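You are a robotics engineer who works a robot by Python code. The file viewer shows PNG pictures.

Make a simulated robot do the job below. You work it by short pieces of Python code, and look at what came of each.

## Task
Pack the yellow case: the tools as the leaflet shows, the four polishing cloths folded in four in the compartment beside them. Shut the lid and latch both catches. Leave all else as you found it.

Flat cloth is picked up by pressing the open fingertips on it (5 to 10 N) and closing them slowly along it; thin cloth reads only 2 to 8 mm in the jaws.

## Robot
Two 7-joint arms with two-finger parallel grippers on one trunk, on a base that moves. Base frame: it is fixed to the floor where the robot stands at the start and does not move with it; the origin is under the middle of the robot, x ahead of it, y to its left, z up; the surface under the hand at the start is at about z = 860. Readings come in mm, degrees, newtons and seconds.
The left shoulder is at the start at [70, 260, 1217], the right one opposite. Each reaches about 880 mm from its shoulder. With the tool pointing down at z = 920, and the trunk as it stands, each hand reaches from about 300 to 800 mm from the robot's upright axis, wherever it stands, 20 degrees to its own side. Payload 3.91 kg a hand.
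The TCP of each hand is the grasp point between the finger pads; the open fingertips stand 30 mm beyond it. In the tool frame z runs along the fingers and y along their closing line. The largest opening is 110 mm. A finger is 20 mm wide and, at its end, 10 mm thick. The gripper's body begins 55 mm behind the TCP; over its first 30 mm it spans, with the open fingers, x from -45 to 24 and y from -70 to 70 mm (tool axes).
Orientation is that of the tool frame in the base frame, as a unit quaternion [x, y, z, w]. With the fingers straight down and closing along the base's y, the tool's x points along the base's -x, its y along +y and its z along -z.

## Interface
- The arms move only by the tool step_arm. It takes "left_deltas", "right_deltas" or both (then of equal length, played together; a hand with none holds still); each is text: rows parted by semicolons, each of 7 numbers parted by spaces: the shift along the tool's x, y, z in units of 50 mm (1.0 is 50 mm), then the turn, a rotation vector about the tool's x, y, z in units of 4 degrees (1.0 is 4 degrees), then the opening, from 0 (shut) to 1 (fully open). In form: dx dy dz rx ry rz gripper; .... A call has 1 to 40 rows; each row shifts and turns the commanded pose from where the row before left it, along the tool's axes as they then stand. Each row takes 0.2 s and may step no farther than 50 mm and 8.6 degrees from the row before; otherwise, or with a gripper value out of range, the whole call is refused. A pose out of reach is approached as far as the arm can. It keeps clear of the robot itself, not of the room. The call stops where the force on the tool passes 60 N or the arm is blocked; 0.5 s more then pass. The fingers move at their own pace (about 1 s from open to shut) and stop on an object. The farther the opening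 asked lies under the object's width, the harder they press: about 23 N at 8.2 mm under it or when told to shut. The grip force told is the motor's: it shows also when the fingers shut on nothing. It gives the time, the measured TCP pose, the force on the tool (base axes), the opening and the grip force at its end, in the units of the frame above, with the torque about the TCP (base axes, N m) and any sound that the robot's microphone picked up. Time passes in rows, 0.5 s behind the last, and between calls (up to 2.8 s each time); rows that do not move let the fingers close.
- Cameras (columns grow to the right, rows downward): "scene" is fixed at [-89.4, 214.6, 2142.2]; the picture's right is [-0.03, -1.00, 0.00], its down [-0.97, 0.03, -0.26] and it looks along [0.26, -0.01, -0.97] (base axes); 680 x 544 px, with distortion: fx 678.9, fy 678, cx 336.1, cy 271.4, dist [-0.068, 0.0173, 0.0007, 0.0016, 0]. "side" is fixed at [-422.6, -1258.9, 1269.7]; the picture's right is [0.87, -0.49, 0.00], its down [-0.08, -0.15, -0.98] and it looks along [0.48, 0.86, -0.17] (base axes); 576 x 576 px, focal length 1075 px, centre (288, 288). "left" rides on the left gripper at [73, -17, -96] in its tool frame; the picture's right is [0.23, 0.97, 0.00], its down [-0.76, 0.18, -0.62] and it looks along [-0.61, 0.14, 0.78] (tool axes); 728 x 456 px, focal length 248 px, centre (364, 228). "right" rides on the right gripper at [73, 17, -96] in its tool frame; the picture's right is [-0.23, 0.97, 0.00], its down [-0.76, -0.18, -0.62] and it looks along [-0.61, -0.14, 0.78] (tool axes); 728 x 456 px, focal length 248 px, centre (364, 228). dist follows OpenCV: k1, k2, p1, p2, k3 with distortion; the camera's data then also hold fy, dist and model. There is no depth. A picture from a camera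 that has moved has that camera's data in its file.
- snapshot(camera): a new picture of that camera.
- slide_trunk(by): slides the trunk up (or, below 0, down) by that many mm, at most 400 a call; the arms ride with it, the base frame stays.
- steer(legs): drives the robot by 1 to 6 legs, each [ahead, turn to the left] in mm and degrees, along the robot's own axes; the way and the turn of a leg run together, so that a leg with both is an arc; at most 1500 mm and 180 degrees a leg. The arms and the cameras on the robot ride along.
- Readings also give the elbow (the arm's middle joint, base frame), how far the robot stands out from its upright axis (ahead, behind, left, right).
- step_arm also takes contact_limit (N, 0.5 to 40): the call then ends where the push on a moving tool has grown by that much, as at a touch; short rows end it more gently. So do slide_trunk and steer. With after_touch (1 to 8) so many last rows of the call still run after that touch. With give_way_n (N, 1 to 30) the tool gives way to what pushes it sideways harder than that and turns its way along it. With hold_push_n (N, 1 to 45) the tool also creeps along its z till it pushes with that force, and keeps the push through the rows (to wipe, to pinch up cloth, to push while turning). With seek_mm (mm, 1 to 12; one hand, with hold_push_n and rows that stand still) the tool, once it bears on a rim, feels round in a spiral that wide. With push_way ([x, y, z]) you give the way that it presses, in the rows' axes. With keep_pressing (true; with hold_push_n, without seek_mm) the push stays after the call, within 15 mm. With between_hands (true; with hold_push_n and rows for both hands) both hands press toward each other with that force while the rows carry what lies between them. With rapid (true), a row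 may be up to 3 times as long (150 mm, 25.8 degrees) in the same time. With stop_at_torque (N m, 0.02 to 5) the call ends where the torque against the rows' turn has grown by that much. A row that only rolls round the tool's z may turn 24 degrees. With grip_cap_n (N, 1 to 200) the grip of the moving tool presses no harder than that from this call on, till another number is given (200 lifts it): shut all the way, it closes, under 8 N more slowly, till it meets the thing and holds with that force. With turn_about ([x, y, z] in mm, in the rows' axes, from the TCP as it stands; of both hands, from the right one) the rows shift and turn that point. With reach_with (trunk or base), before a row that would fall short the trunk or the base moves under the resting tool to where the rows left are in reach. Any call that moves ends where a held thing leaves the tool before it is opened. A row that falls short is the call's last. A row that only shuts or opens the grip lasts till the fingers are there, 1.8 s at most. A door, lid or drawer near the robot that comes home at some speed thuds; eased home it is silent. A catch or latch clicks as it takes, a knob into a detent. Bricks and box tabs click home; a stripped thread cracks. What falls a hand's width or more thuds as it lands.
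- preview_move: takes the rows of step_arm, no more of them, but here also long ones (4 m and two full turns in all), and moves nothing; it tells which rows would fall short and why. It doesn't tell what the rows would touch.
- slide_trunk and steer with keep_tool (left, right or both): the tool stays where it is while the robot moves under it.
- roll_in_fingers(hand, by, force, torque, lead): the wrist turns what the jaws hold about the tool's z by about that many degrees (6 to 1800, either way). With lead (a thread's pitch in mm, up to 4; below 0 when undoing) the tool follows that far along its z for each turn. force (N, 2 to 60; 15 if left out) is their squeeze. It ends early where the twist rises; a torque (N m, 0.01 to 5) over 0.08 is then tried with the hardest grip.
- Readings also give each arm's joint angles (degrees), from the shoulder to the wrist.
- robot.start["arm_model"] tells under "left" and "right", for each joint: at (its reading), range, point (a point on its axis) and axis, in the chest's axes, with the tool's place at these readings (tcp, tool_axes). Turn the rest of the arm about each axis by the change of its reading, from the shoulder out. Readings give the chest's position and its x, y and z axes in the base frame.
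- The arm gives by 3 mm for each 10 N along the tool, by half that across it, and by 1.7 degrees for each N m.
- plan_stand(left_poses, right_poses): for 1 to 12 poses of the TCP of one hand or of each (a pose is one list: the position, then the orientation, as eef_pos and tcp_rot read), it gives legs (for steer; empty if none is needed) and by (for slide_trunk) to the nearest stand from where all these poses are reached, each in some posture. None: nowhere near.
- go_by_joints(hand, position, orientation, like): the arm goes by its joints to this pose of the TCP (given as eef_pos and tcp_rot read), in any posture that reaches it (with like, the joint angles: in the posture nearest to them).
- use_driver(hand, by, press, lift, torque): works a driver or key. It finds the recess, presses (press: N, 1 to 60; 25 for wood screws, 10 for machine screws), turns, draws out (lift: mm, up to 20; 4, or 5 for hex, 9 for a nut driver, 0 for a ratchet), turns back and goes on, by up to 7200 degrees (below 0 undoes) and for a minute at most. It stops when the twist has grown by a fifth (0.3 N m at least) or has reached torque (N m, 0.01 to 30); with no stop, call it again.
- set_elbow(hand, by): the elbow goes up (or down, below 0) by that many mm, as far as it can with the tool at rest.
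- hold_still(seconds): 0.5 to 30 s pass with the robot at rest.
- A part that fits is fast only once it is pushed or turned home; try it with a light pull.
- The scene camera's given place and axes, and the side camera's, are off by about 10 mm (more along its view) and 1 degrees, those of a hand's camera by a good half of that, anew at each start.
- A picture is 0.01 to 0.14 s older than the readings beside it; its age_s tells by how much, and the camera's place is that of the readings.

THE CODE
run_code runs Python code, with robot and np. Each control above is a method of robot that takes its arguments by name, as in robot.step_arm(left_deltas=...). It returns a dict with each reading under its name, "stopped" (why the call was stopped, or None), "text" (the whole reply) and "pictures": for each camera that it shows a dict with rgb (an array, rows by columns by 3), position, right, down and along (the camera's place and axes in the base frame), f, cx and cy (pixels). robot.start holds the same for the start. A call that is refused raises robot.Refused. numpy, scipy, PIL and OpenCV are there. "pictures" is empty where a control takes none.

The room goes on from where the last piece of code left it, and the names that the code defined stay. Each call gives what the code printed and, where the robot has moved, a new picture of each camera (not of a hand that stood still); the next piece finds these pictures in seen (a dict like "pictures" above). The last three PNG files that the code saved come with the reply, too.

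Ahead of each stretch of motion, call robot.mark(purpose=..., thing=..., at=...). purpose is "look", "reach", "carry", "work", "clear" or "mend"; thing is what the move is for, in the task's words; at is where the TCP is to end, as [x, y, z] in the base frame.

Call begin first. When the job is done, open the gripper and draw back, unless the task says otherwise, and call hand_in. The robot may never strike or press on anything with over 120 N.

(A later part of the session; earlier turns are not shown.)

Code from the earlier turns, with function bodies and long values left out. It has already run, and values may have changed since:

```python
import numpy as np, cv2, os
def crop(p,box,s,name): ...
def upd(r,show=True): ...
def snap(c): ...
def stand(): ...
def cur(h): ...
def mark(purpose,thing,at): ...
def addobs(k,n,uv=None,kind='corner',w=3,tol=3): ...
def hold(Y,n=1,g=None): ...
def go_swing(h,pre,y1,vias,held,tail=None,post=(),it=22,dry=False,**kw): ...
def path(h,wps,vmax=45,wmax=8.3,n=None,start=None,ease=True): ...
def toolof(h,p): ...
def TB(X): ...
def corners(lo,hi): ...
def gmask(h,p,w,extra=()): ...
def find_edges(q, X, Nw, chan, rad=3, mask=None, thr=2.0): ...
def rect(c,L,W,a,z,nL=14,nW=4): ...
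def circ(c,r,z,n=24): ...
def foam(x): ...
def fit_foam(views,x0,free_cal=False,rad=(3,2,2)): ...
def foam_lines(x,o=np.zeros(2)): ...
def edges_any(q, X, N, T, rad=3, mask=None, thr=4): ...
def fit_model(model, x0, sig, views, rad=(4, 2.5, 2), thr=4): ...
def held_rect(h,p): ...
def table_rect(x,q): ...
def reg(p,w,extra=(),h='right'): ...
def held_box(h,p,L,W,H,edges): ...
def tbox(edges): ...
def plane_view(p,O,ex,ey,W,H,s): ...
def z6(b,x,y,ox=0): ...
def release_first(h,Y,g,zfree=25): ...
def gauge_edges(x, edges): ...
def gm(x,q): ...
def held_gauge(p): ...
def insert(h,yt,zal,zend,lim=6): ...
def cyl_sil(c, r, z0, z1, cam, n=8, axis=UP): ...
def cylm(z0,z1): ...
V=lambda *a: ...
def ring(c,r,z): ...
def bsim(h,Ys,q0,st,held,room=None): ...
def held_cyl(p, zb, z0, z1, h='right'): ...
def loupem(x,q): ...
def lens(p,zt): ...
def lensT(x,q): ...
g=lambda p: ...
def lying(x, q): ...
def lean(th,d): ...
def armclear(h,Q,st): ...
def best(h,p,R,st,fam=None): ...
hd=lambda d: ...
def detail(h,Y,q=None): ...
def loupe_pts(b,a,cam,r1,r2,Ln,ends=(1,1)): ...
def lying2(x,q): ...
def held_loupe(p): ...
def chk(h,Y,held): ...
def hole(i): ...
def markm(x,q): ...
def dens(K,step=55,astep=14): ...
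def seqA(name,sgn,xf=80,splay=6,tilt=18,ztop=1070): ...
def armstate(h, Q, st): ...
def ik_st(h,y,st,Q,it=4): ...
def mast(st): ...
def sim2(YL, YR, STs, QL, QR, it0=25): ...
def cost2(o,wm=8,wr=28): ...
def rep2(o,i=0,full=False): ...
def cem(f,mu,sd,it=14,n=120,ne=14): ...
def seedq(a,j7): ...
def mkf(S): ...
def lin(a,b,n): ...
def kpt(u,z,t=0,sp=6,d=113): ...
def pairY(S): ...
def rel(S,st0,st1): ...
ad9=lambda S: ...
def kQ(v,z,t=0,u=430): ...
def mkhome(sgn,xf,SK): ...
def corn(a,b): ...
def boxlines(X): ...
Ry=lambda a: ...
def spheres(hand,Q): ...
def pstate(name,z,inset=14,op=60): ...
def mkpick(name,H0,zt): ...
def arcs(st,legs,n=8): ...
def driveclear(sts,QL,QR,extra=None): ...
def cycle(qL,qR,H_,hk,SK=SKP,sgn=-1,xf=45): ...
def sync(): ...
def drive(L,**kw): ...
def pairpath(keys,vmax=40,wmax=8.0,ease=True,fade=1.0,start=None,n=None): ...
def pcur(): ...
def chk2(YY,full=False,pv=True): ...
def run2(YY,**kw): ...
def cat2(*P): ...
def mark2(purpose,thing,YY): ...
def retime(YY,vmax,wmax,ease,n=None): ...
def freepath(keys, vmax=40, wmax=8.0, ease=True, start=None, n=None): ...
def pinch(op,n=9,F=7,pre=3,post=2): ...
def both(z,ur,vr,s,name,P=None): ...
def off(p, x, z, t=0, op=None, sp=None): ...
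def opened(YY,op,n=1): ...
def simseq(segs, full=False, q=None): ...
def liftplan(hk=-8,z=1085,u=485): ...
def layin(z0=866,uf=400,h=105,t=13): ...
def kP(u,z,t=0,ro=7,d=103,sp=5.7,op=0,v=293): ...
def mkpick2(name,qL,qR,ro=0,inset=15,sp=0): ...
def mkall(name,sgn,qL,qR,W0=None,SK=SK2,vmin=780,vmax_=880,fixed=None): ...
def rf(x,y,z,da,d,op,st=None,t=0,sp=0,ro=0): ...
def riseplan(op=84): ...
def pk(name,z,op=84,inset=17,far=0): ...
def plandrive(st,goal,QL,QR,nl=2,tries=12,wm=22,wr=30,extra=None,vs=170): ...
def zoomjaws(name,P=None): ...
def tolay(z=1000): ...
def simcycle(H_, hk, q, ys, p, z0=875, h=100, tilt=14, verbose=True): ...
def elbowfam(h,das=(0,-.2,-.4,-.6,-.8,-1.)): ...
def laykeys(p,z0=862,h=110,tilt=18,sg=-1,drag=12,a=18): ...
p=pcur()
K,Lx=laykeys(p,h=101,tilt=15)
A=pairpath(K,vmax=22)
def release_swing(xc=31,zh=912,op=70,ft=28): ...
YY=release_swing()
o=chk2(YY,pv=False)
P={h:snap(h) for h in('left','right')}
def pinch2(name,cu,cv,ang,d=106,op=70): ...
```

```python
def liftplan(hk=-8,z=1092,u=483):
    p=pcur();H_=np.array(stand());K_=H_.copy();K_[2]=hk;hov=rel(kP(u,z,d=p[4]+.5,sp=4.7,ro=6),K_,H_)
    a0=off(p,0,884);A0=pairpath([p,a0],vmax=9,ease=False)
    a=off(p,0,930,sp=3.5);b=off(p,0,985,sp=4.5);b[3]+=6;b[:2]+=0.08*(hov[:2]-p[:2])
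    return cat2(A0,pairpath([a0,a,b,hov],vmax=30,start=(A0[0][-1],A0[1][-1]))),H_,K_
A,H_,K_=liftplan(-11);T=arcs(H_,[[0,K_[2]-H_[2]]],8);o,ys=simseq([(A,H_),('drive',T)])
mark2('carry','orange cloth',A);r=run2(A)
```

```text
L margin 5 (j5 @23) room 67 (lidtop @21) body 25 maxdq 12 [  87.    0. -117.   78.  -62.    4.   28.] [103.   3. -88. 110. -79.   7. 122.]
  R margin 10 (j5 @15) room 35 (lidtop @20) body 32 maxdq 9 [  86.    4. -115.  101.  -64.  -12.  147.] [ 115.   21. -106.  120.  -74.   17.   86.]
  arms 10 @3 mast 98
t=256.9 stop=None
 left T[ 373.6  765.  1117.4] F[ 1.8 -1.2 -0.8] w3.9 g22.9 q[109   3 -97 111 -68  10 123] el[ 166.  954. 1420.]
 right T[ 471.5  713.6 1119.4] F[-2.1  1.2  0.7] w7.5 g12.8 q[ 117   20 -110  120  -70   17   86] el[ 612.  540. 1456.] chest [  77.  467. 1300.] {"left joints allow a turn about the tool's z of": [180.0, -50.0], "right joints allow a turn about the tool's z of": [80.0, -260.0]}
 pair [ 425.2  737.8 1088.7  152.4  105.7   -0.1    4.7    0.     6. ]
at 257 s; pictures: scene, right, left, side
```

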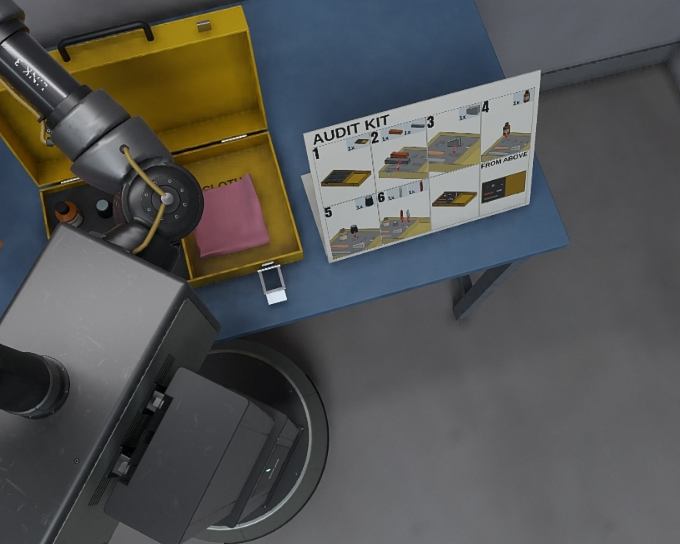

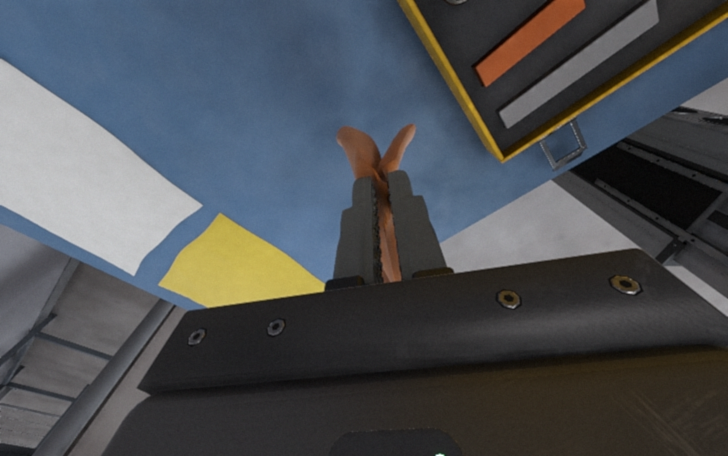

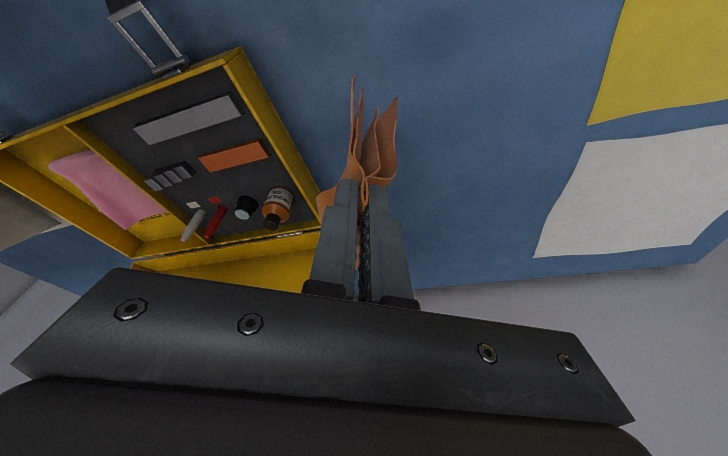

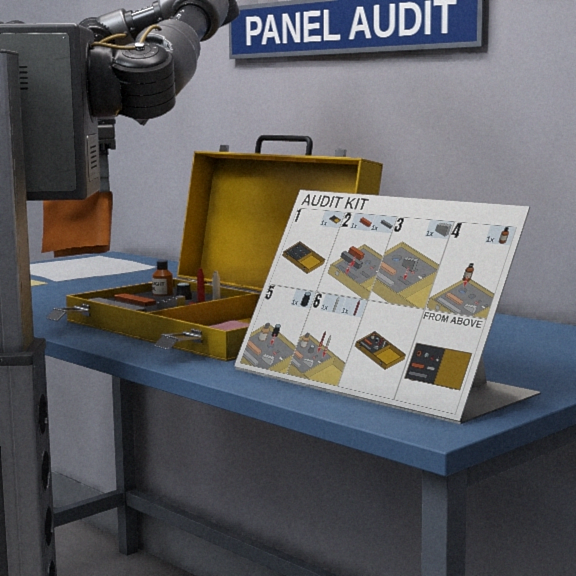

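```python
mark('carry','orange cloth',[483,238,1120]);r=drive([[0,-11-stand()[2]]]);print(pcur().round(1))
P={h:snap(h) for h in('left','right','scene','side')};both(875,(330,590),(170,390),3.4,'a.png',P);crop(P['scene'],(140,110,310,290),6,'b.png');crop(g(P['side']),(180,170,300,350),6,'c.png')
```

```text
t=260.3 stop=None
 left T[ 480.3  345.9 1117.1] F[-0.5 -1.2 -0.4] w3.9 g23.0 q[109   3 -97 111 -68  10 123] el[ 549.  619. 1419.]
 right T[ 480.4  235.6 1118.8] F[0.1 1.3 0.8] w7.5 g12.7 q[ 117   20 -110  121  -70   17   86] el[ 393.   28. 1455.] chest [  77.  467. 1300.] 
stand [  77.3  466.9  -11.9 1299.9]
[ 480.3  287.7 1088.2   90.   105.3   -0.2    4.8    0.     5.9]
at 261 s; pictures: scene, right, left, side, a.png, b.png, c.png
```

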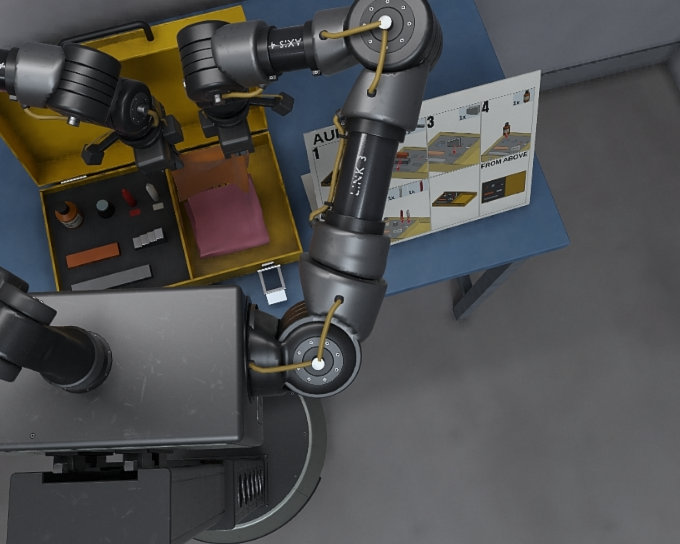

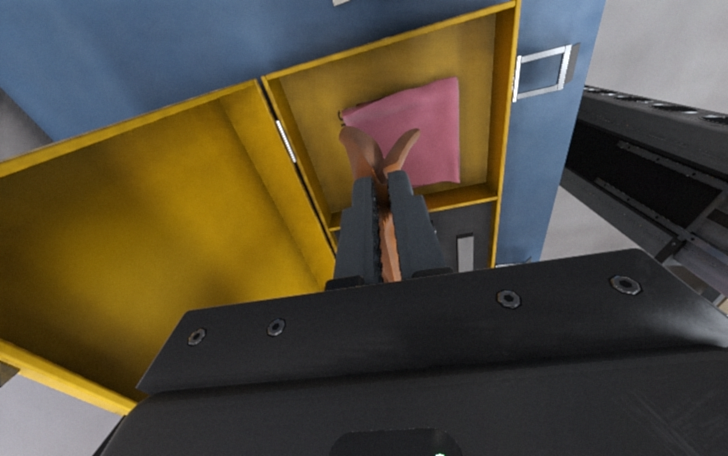

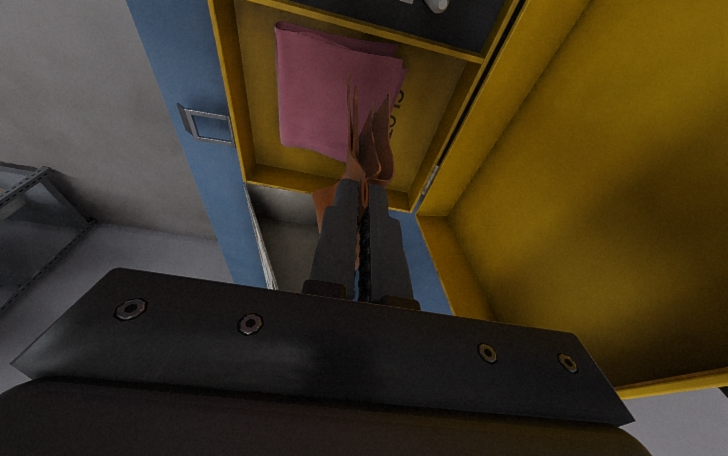

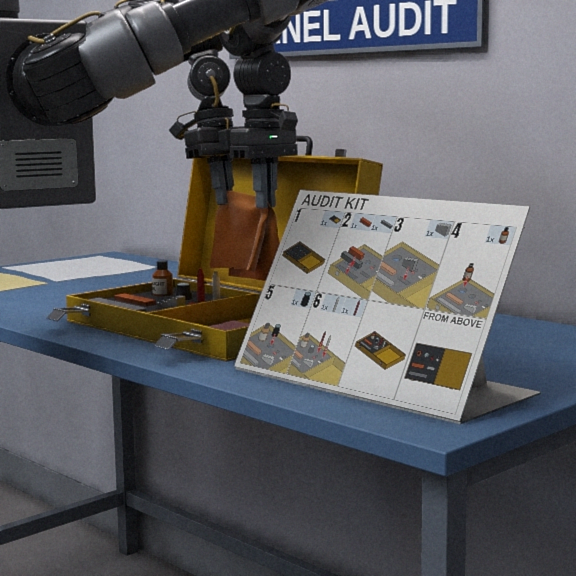

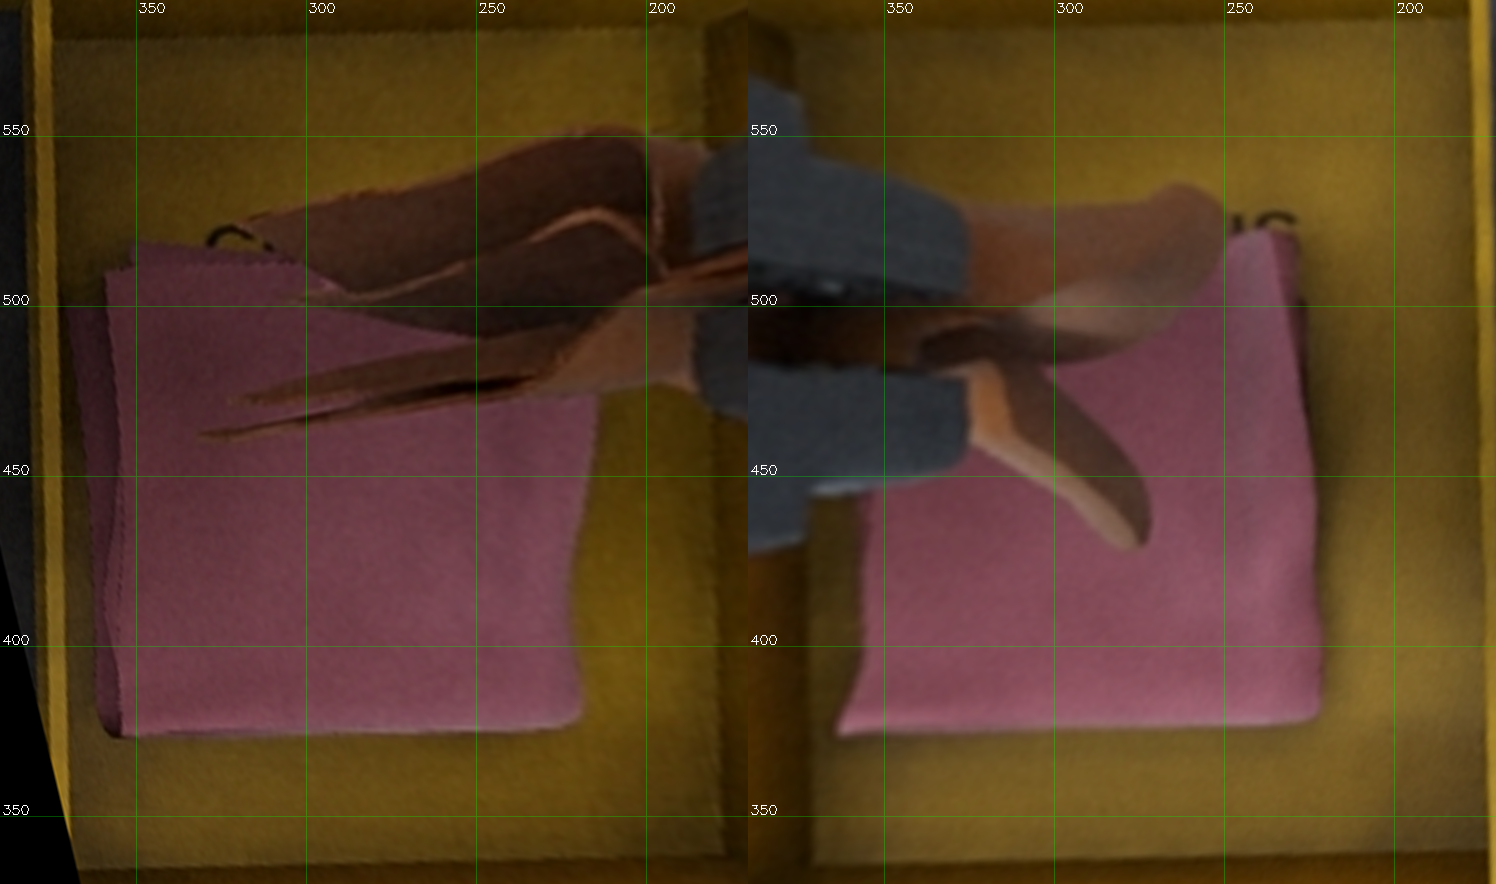

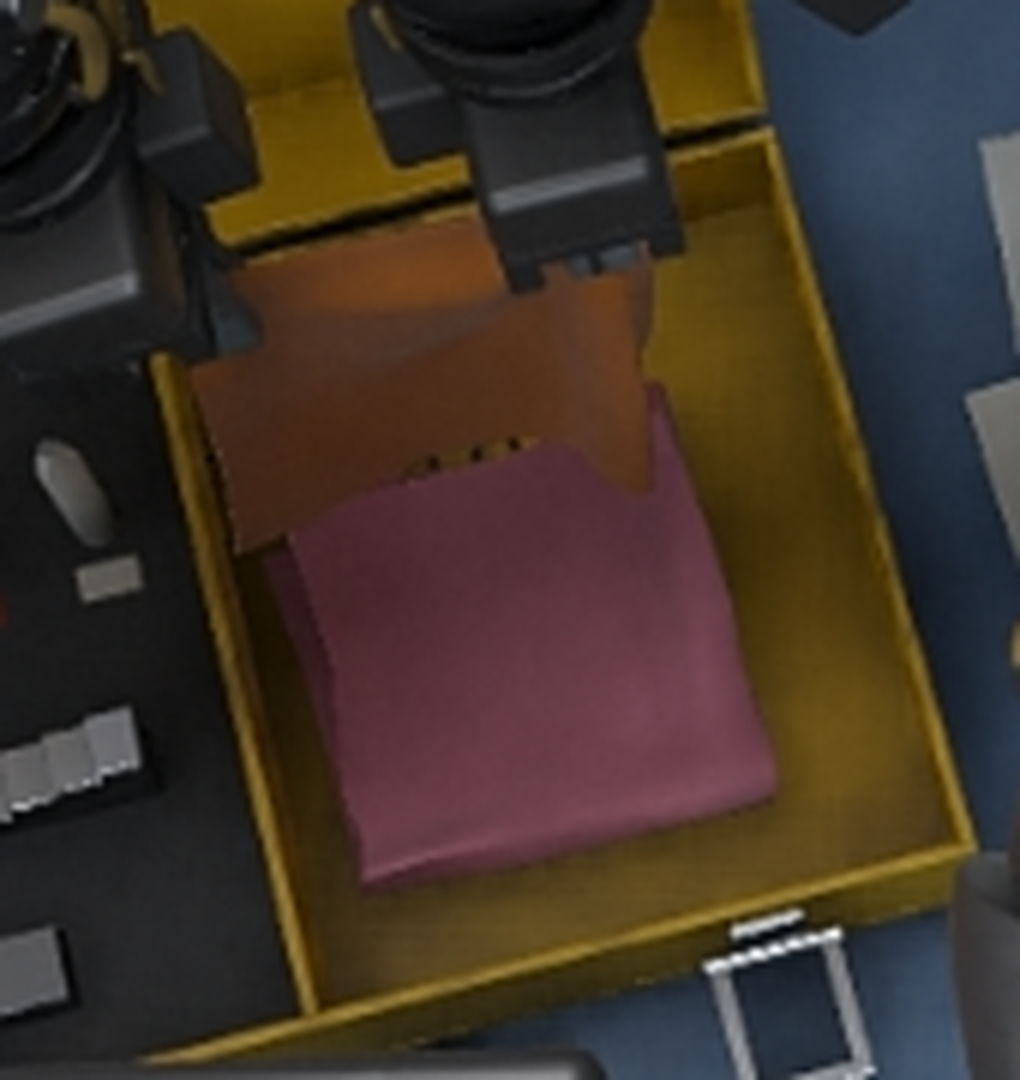

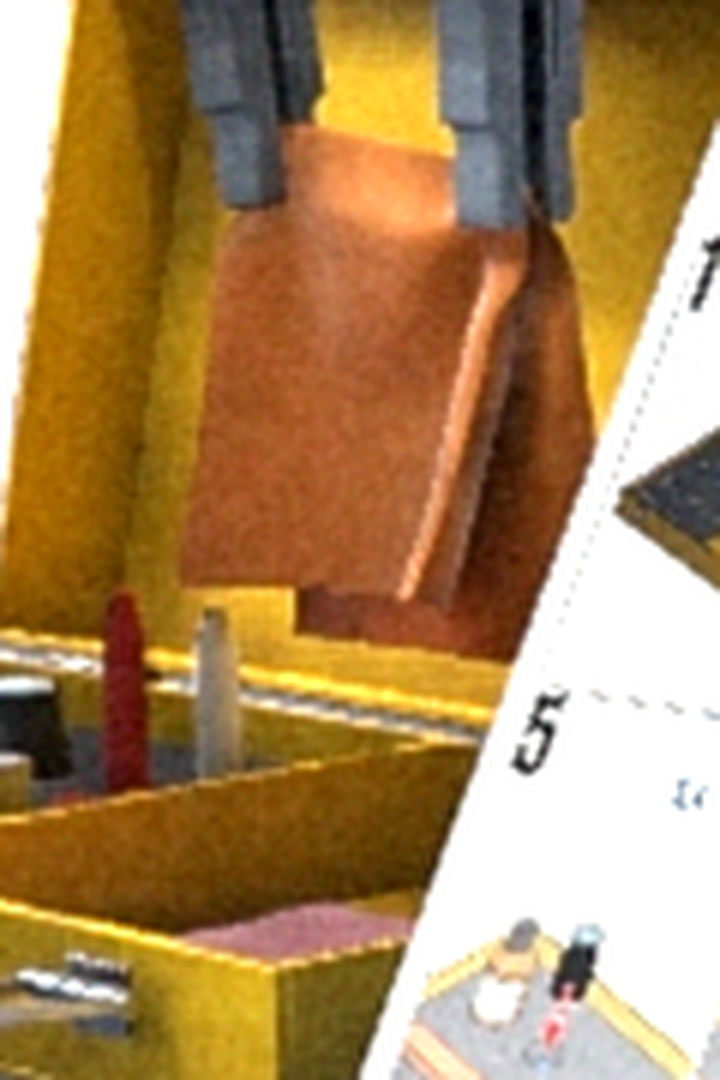

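```python
def layin(z0=866,uf=400,h=105,t=13,dd=-1.5,v=293,ze=14):
    p=pcur();d=p[4]+dd;k=lambda u,z,t:kP(u,z,t,d=d,v=v)
    return pairpath([p,k(min(uf+122,530),z0+h+64,t*.4),k(uf+140,z0+h+28,t*.8),k(uf+127,z0+h+2,t),k(uf+92,z0+h-17,t),k(uf+52,z0+55,t),k(uf+20,z0+ze+12,t),k(uf,z0+ze,t)],vmax=20)
YY=layin(z0=875,uf=414,v=294);o=chk2(YY)
if o['drR'].min()>11 and o['drL'].min()>15: mark2('carry','orange cloth',YY);r=run2(YY)
P={h:snap(h) for h in('left','right')};crop(g(P['right']),(180,120,440,310),5,'a.png')
```

```text
16 rows
  L margin 10 (j2 @16) room 32 (lidtop @5) body 1 maxdq 5 [109.   3. -97. 111. -68.  10. 123.] [  87.  -13. -117.  116.  -69.  -32.  140.]
  R margin 12 (j4 @16) room 14 (leaflet @11) body 50 maxdq 5 [ 117.   20. -110.  120.  -70.   17.   86.] [  91.   13. -126.  132.  -65.  -35.  102.]
  arms 18 @16 mast 170
every row is in reach
t=265.3 stop=None
 left T[405.6 351.2 917.9] F[ 0.1 -0.4 -0.1] w3.9 g22.8 q[  88  -13 -117  117  -69  -32  140] el[ 529.  521. 1271.]
 right T[408.  241.8 917.8] F[0.3 0.8 0.7] w7.5 g13.3 q[  91   13 -126  132  -65  -35  101] el[ 444.   58. 1290.] chest [  77.  466. 1299.] {"left joints allow a turn about the tool's z of": [180.0, -30.0], "right joints allow a turn about the tool's z of": [70.0, -270.0]}
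 pair [413.6 293.2 889.   91.3 103.5  13.    5.8   0.    6.7]
at 265 s; pictures: scene, right, left, side, a.png
```

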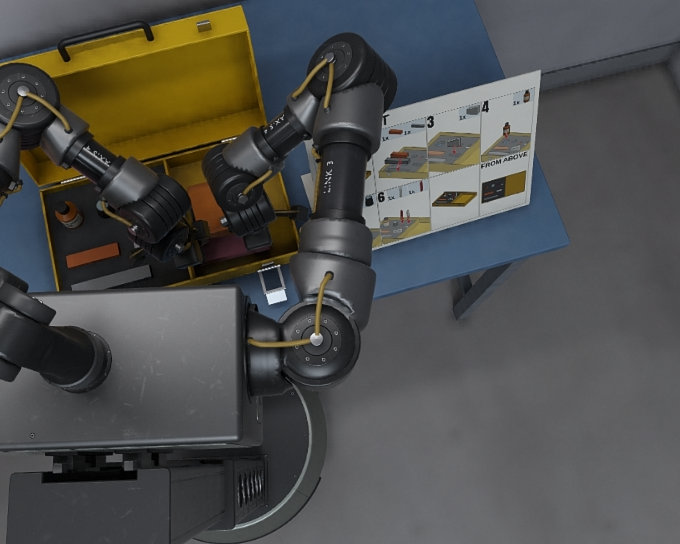

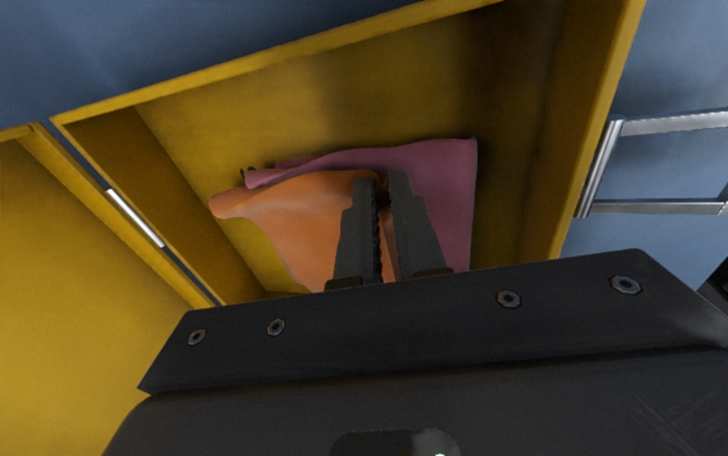

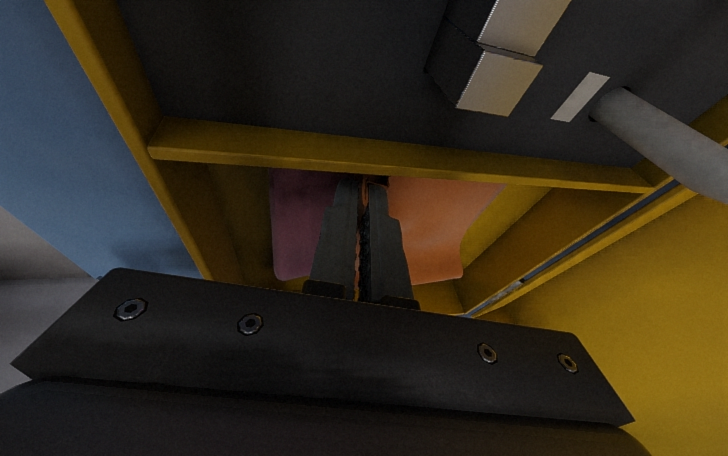

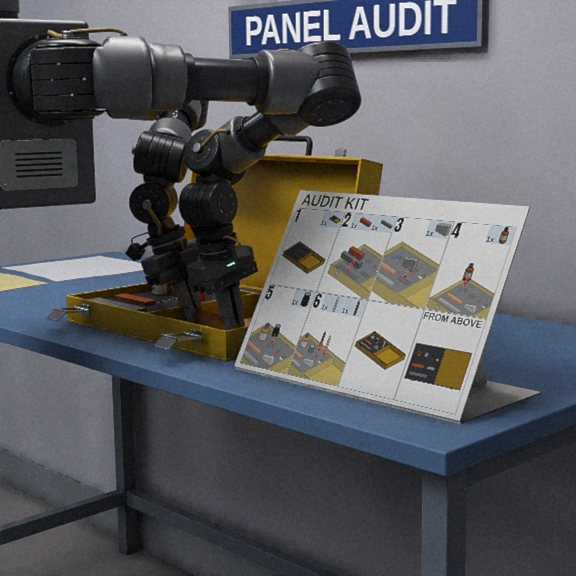

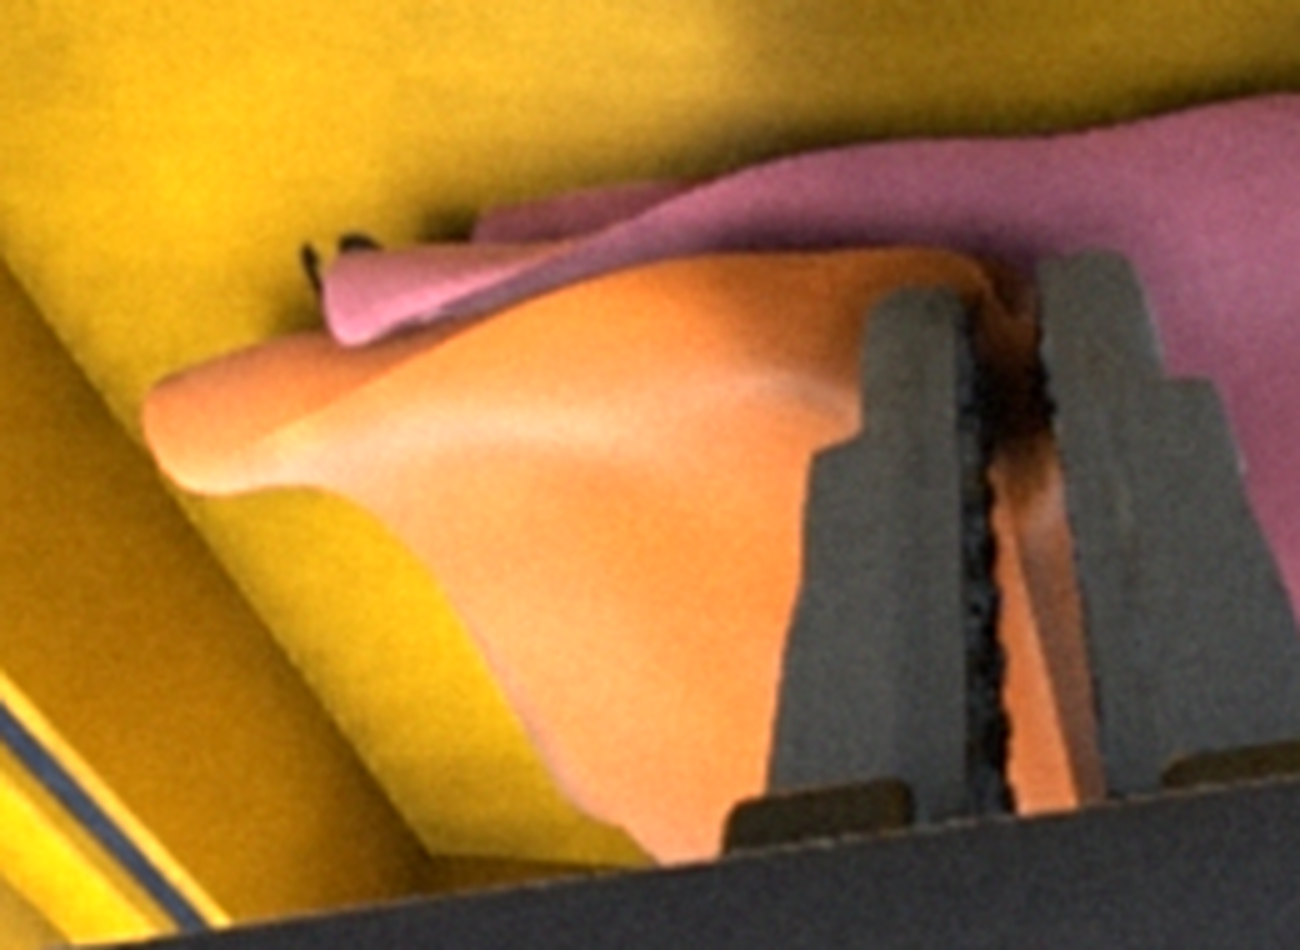

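```python
both(882,(340,590),(180,390),3.5,'a.png',P);crop(np.clip(P['left']['rgb']*3.0,0,255).astype(np.uint8),(250,150,540,320),4.5,'b.png');crop(np.clip(P['right']['rgb']*3.0,0,255).astype(np.uint8),(290,140,430,230),10,'c.png')
```

```text
at 265 s; pictures: a.png, b.png, c.png
```

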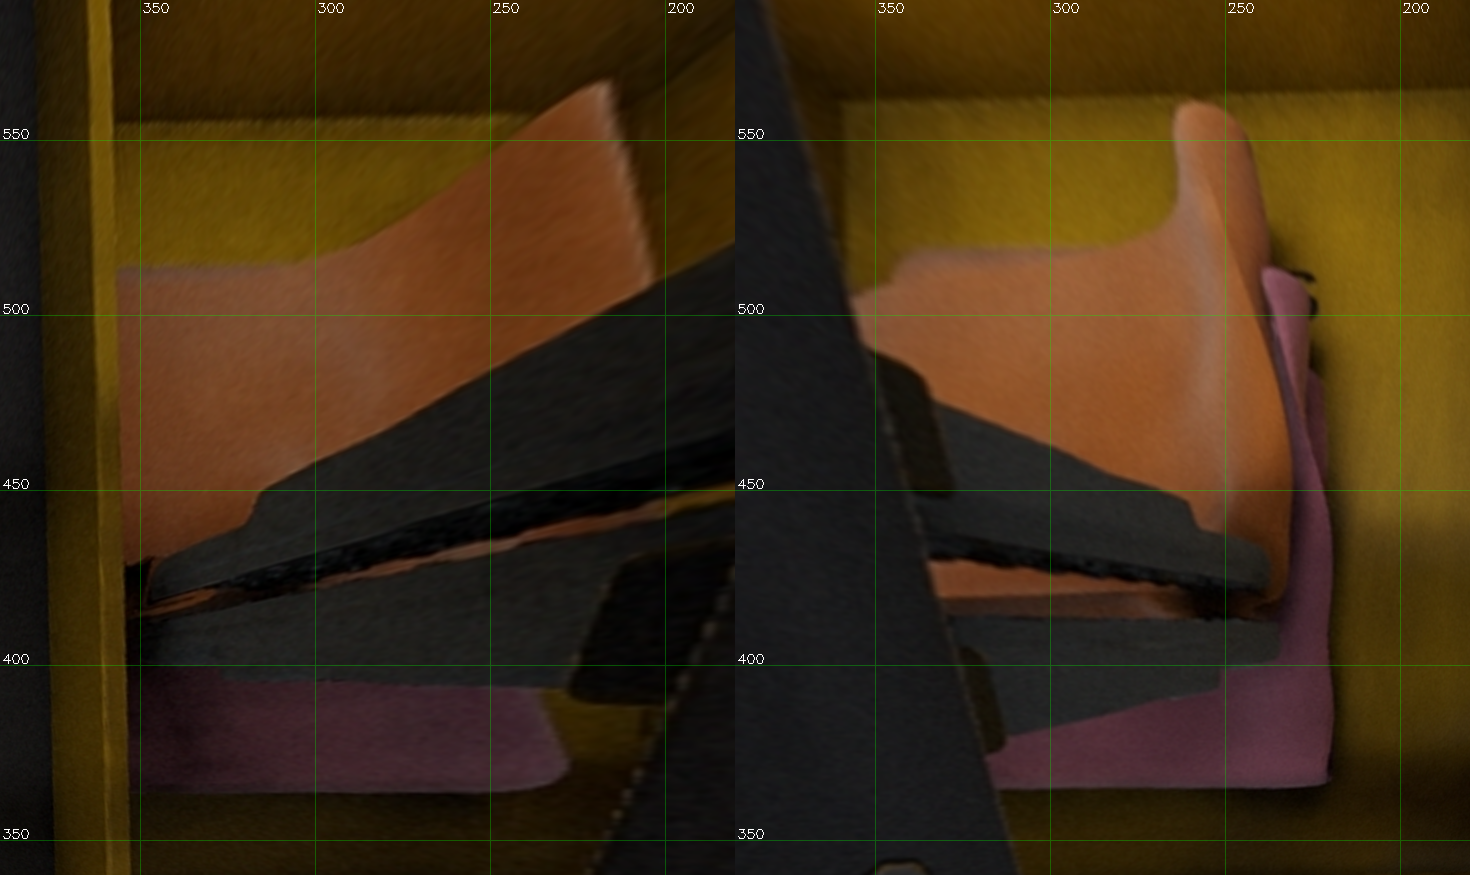

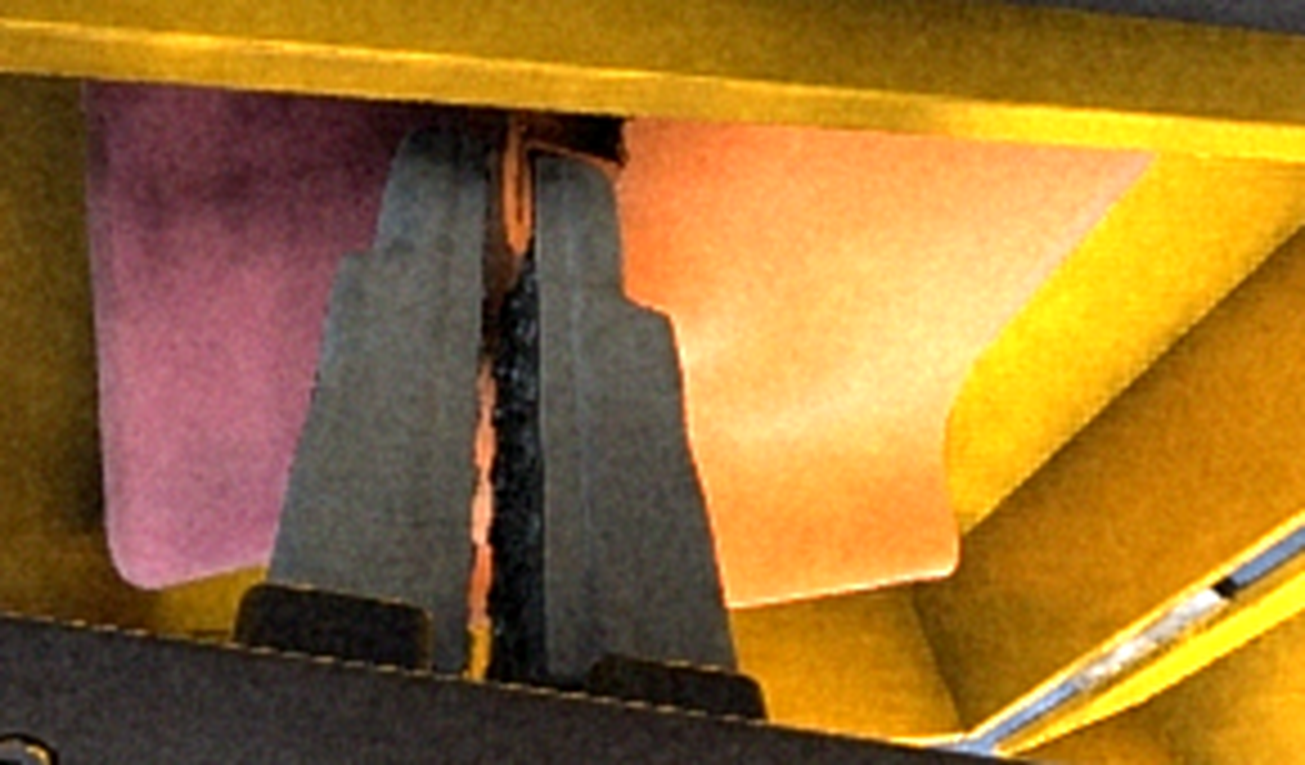

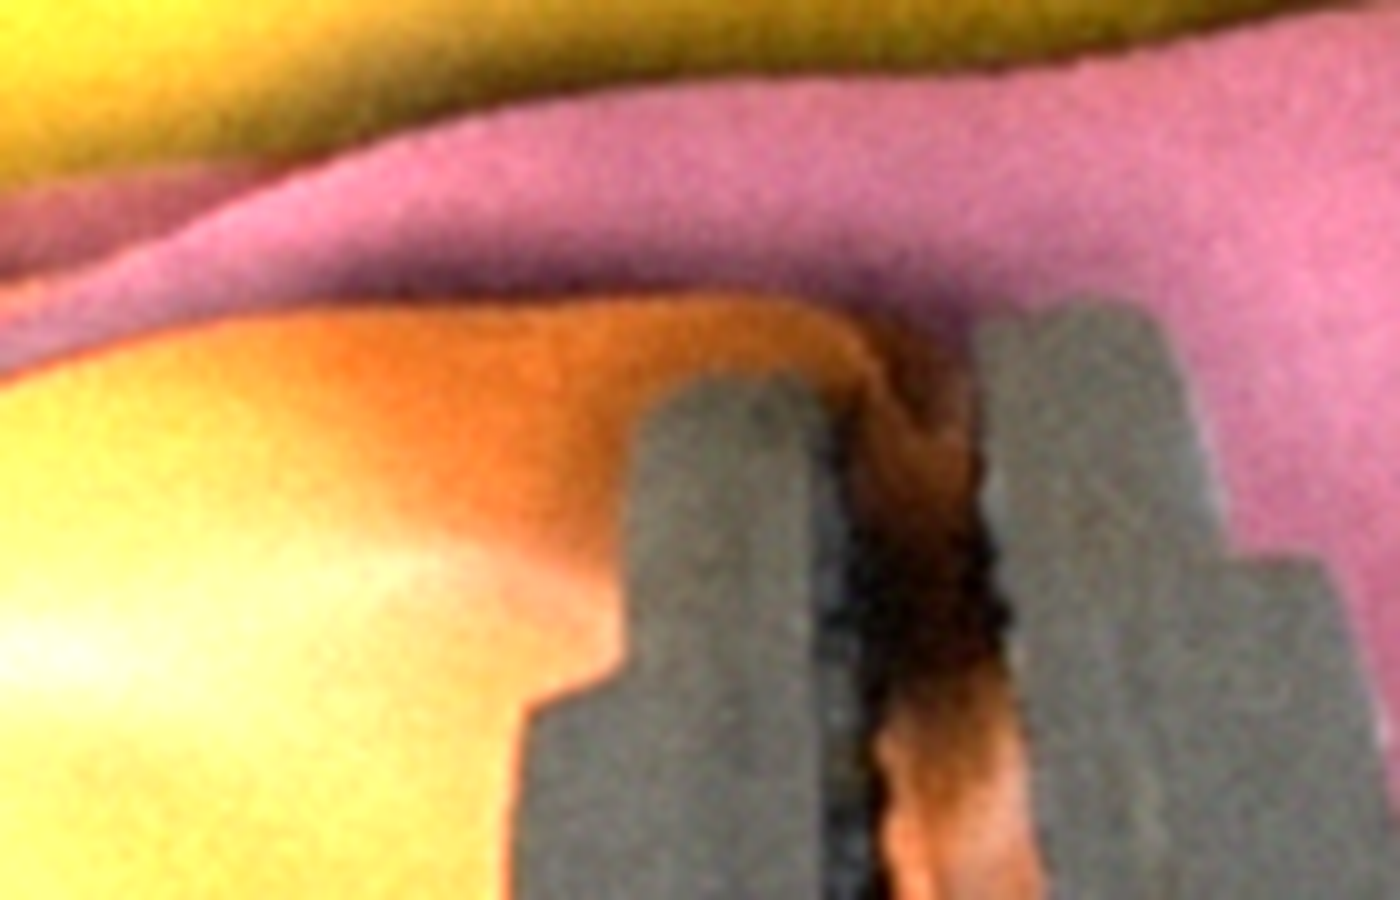

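```python
def letgo(name):
    e=pcur();y0=[cur('left')[None],cur('right')[None]];B=opened(y0,28);e2=e.copy();e2[7]=28;d_=e[4];u,z=e[0],e[2];v=e[1]-(u-459)*0.024
    Cc=pairpath([e2,kP(u-15,z+12,12,d=d_+2,op=38,v=v),kP(u-20,z+34,10,d=d_+5,op=46,v=v),kP(u-8,z+60,5,d=d_+10,op=46,v=v+5)],vmax=25,start=(B[0][-1],B[1][-1]))
    YY=cat2(B,Cc);o=chk2(YY,pv=False);mark2('clear',name,YY);r=run2(YY)
letgo('orange cloth')
P={h:snap(h) for h in('left','right','side')};both(884,(340,590),(180,390),3.5,'a.png',P);crop(g(P['right']),(180,60,480,310),4,'b.png');crop(g(P['side']),(170,280,280,360),10,'c.png')
```

```text
5 rows
  L margin 9 (j2 @2) room 36 (case @1) body -1 maxdq 5 [  88.  -13. -117.  117.  -69.  -31.  140.] [  94.   -6. -108.  123.  -68.  -20.  139.]
  R margin 6 (j4 @3) room 21 (leaflet @1) body 49 maxdq 9 [  91.   14. -126.  132.  -65.  -35.  101.] [ 101.   15. -121.  135.  -65.  -16.  102.]
  arms 16 @2 mast 171
t=267.3 stop=None
 left T[401.4 361.9 978.3] F[-0.7 -0.1  0. ] w45.0 g0.0 q[  93   -6 -108  123  -68  -20  140] el[ 549.  560. 1312.]
 right T[404.2 242.4 979.5] F[-0.2  0.   0.5] w45.6 g0.0 q[ 101   15 -120  136  -66  -16  103] el[ 437.   51. 1355.] chest [  77.  467. 1299.] {"left joints allow a turn about the tool's z of": [310.0, -30.0], "right joints allow a turn about the tool's z of": [70.0, -270.0]}
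 pair [405.5 298.4 949.4  91.4 113.6   5.2   5.7  46.    7.3]
at 267 s; pictures: scene, right, left, side, a.png, b.png, c.png
```

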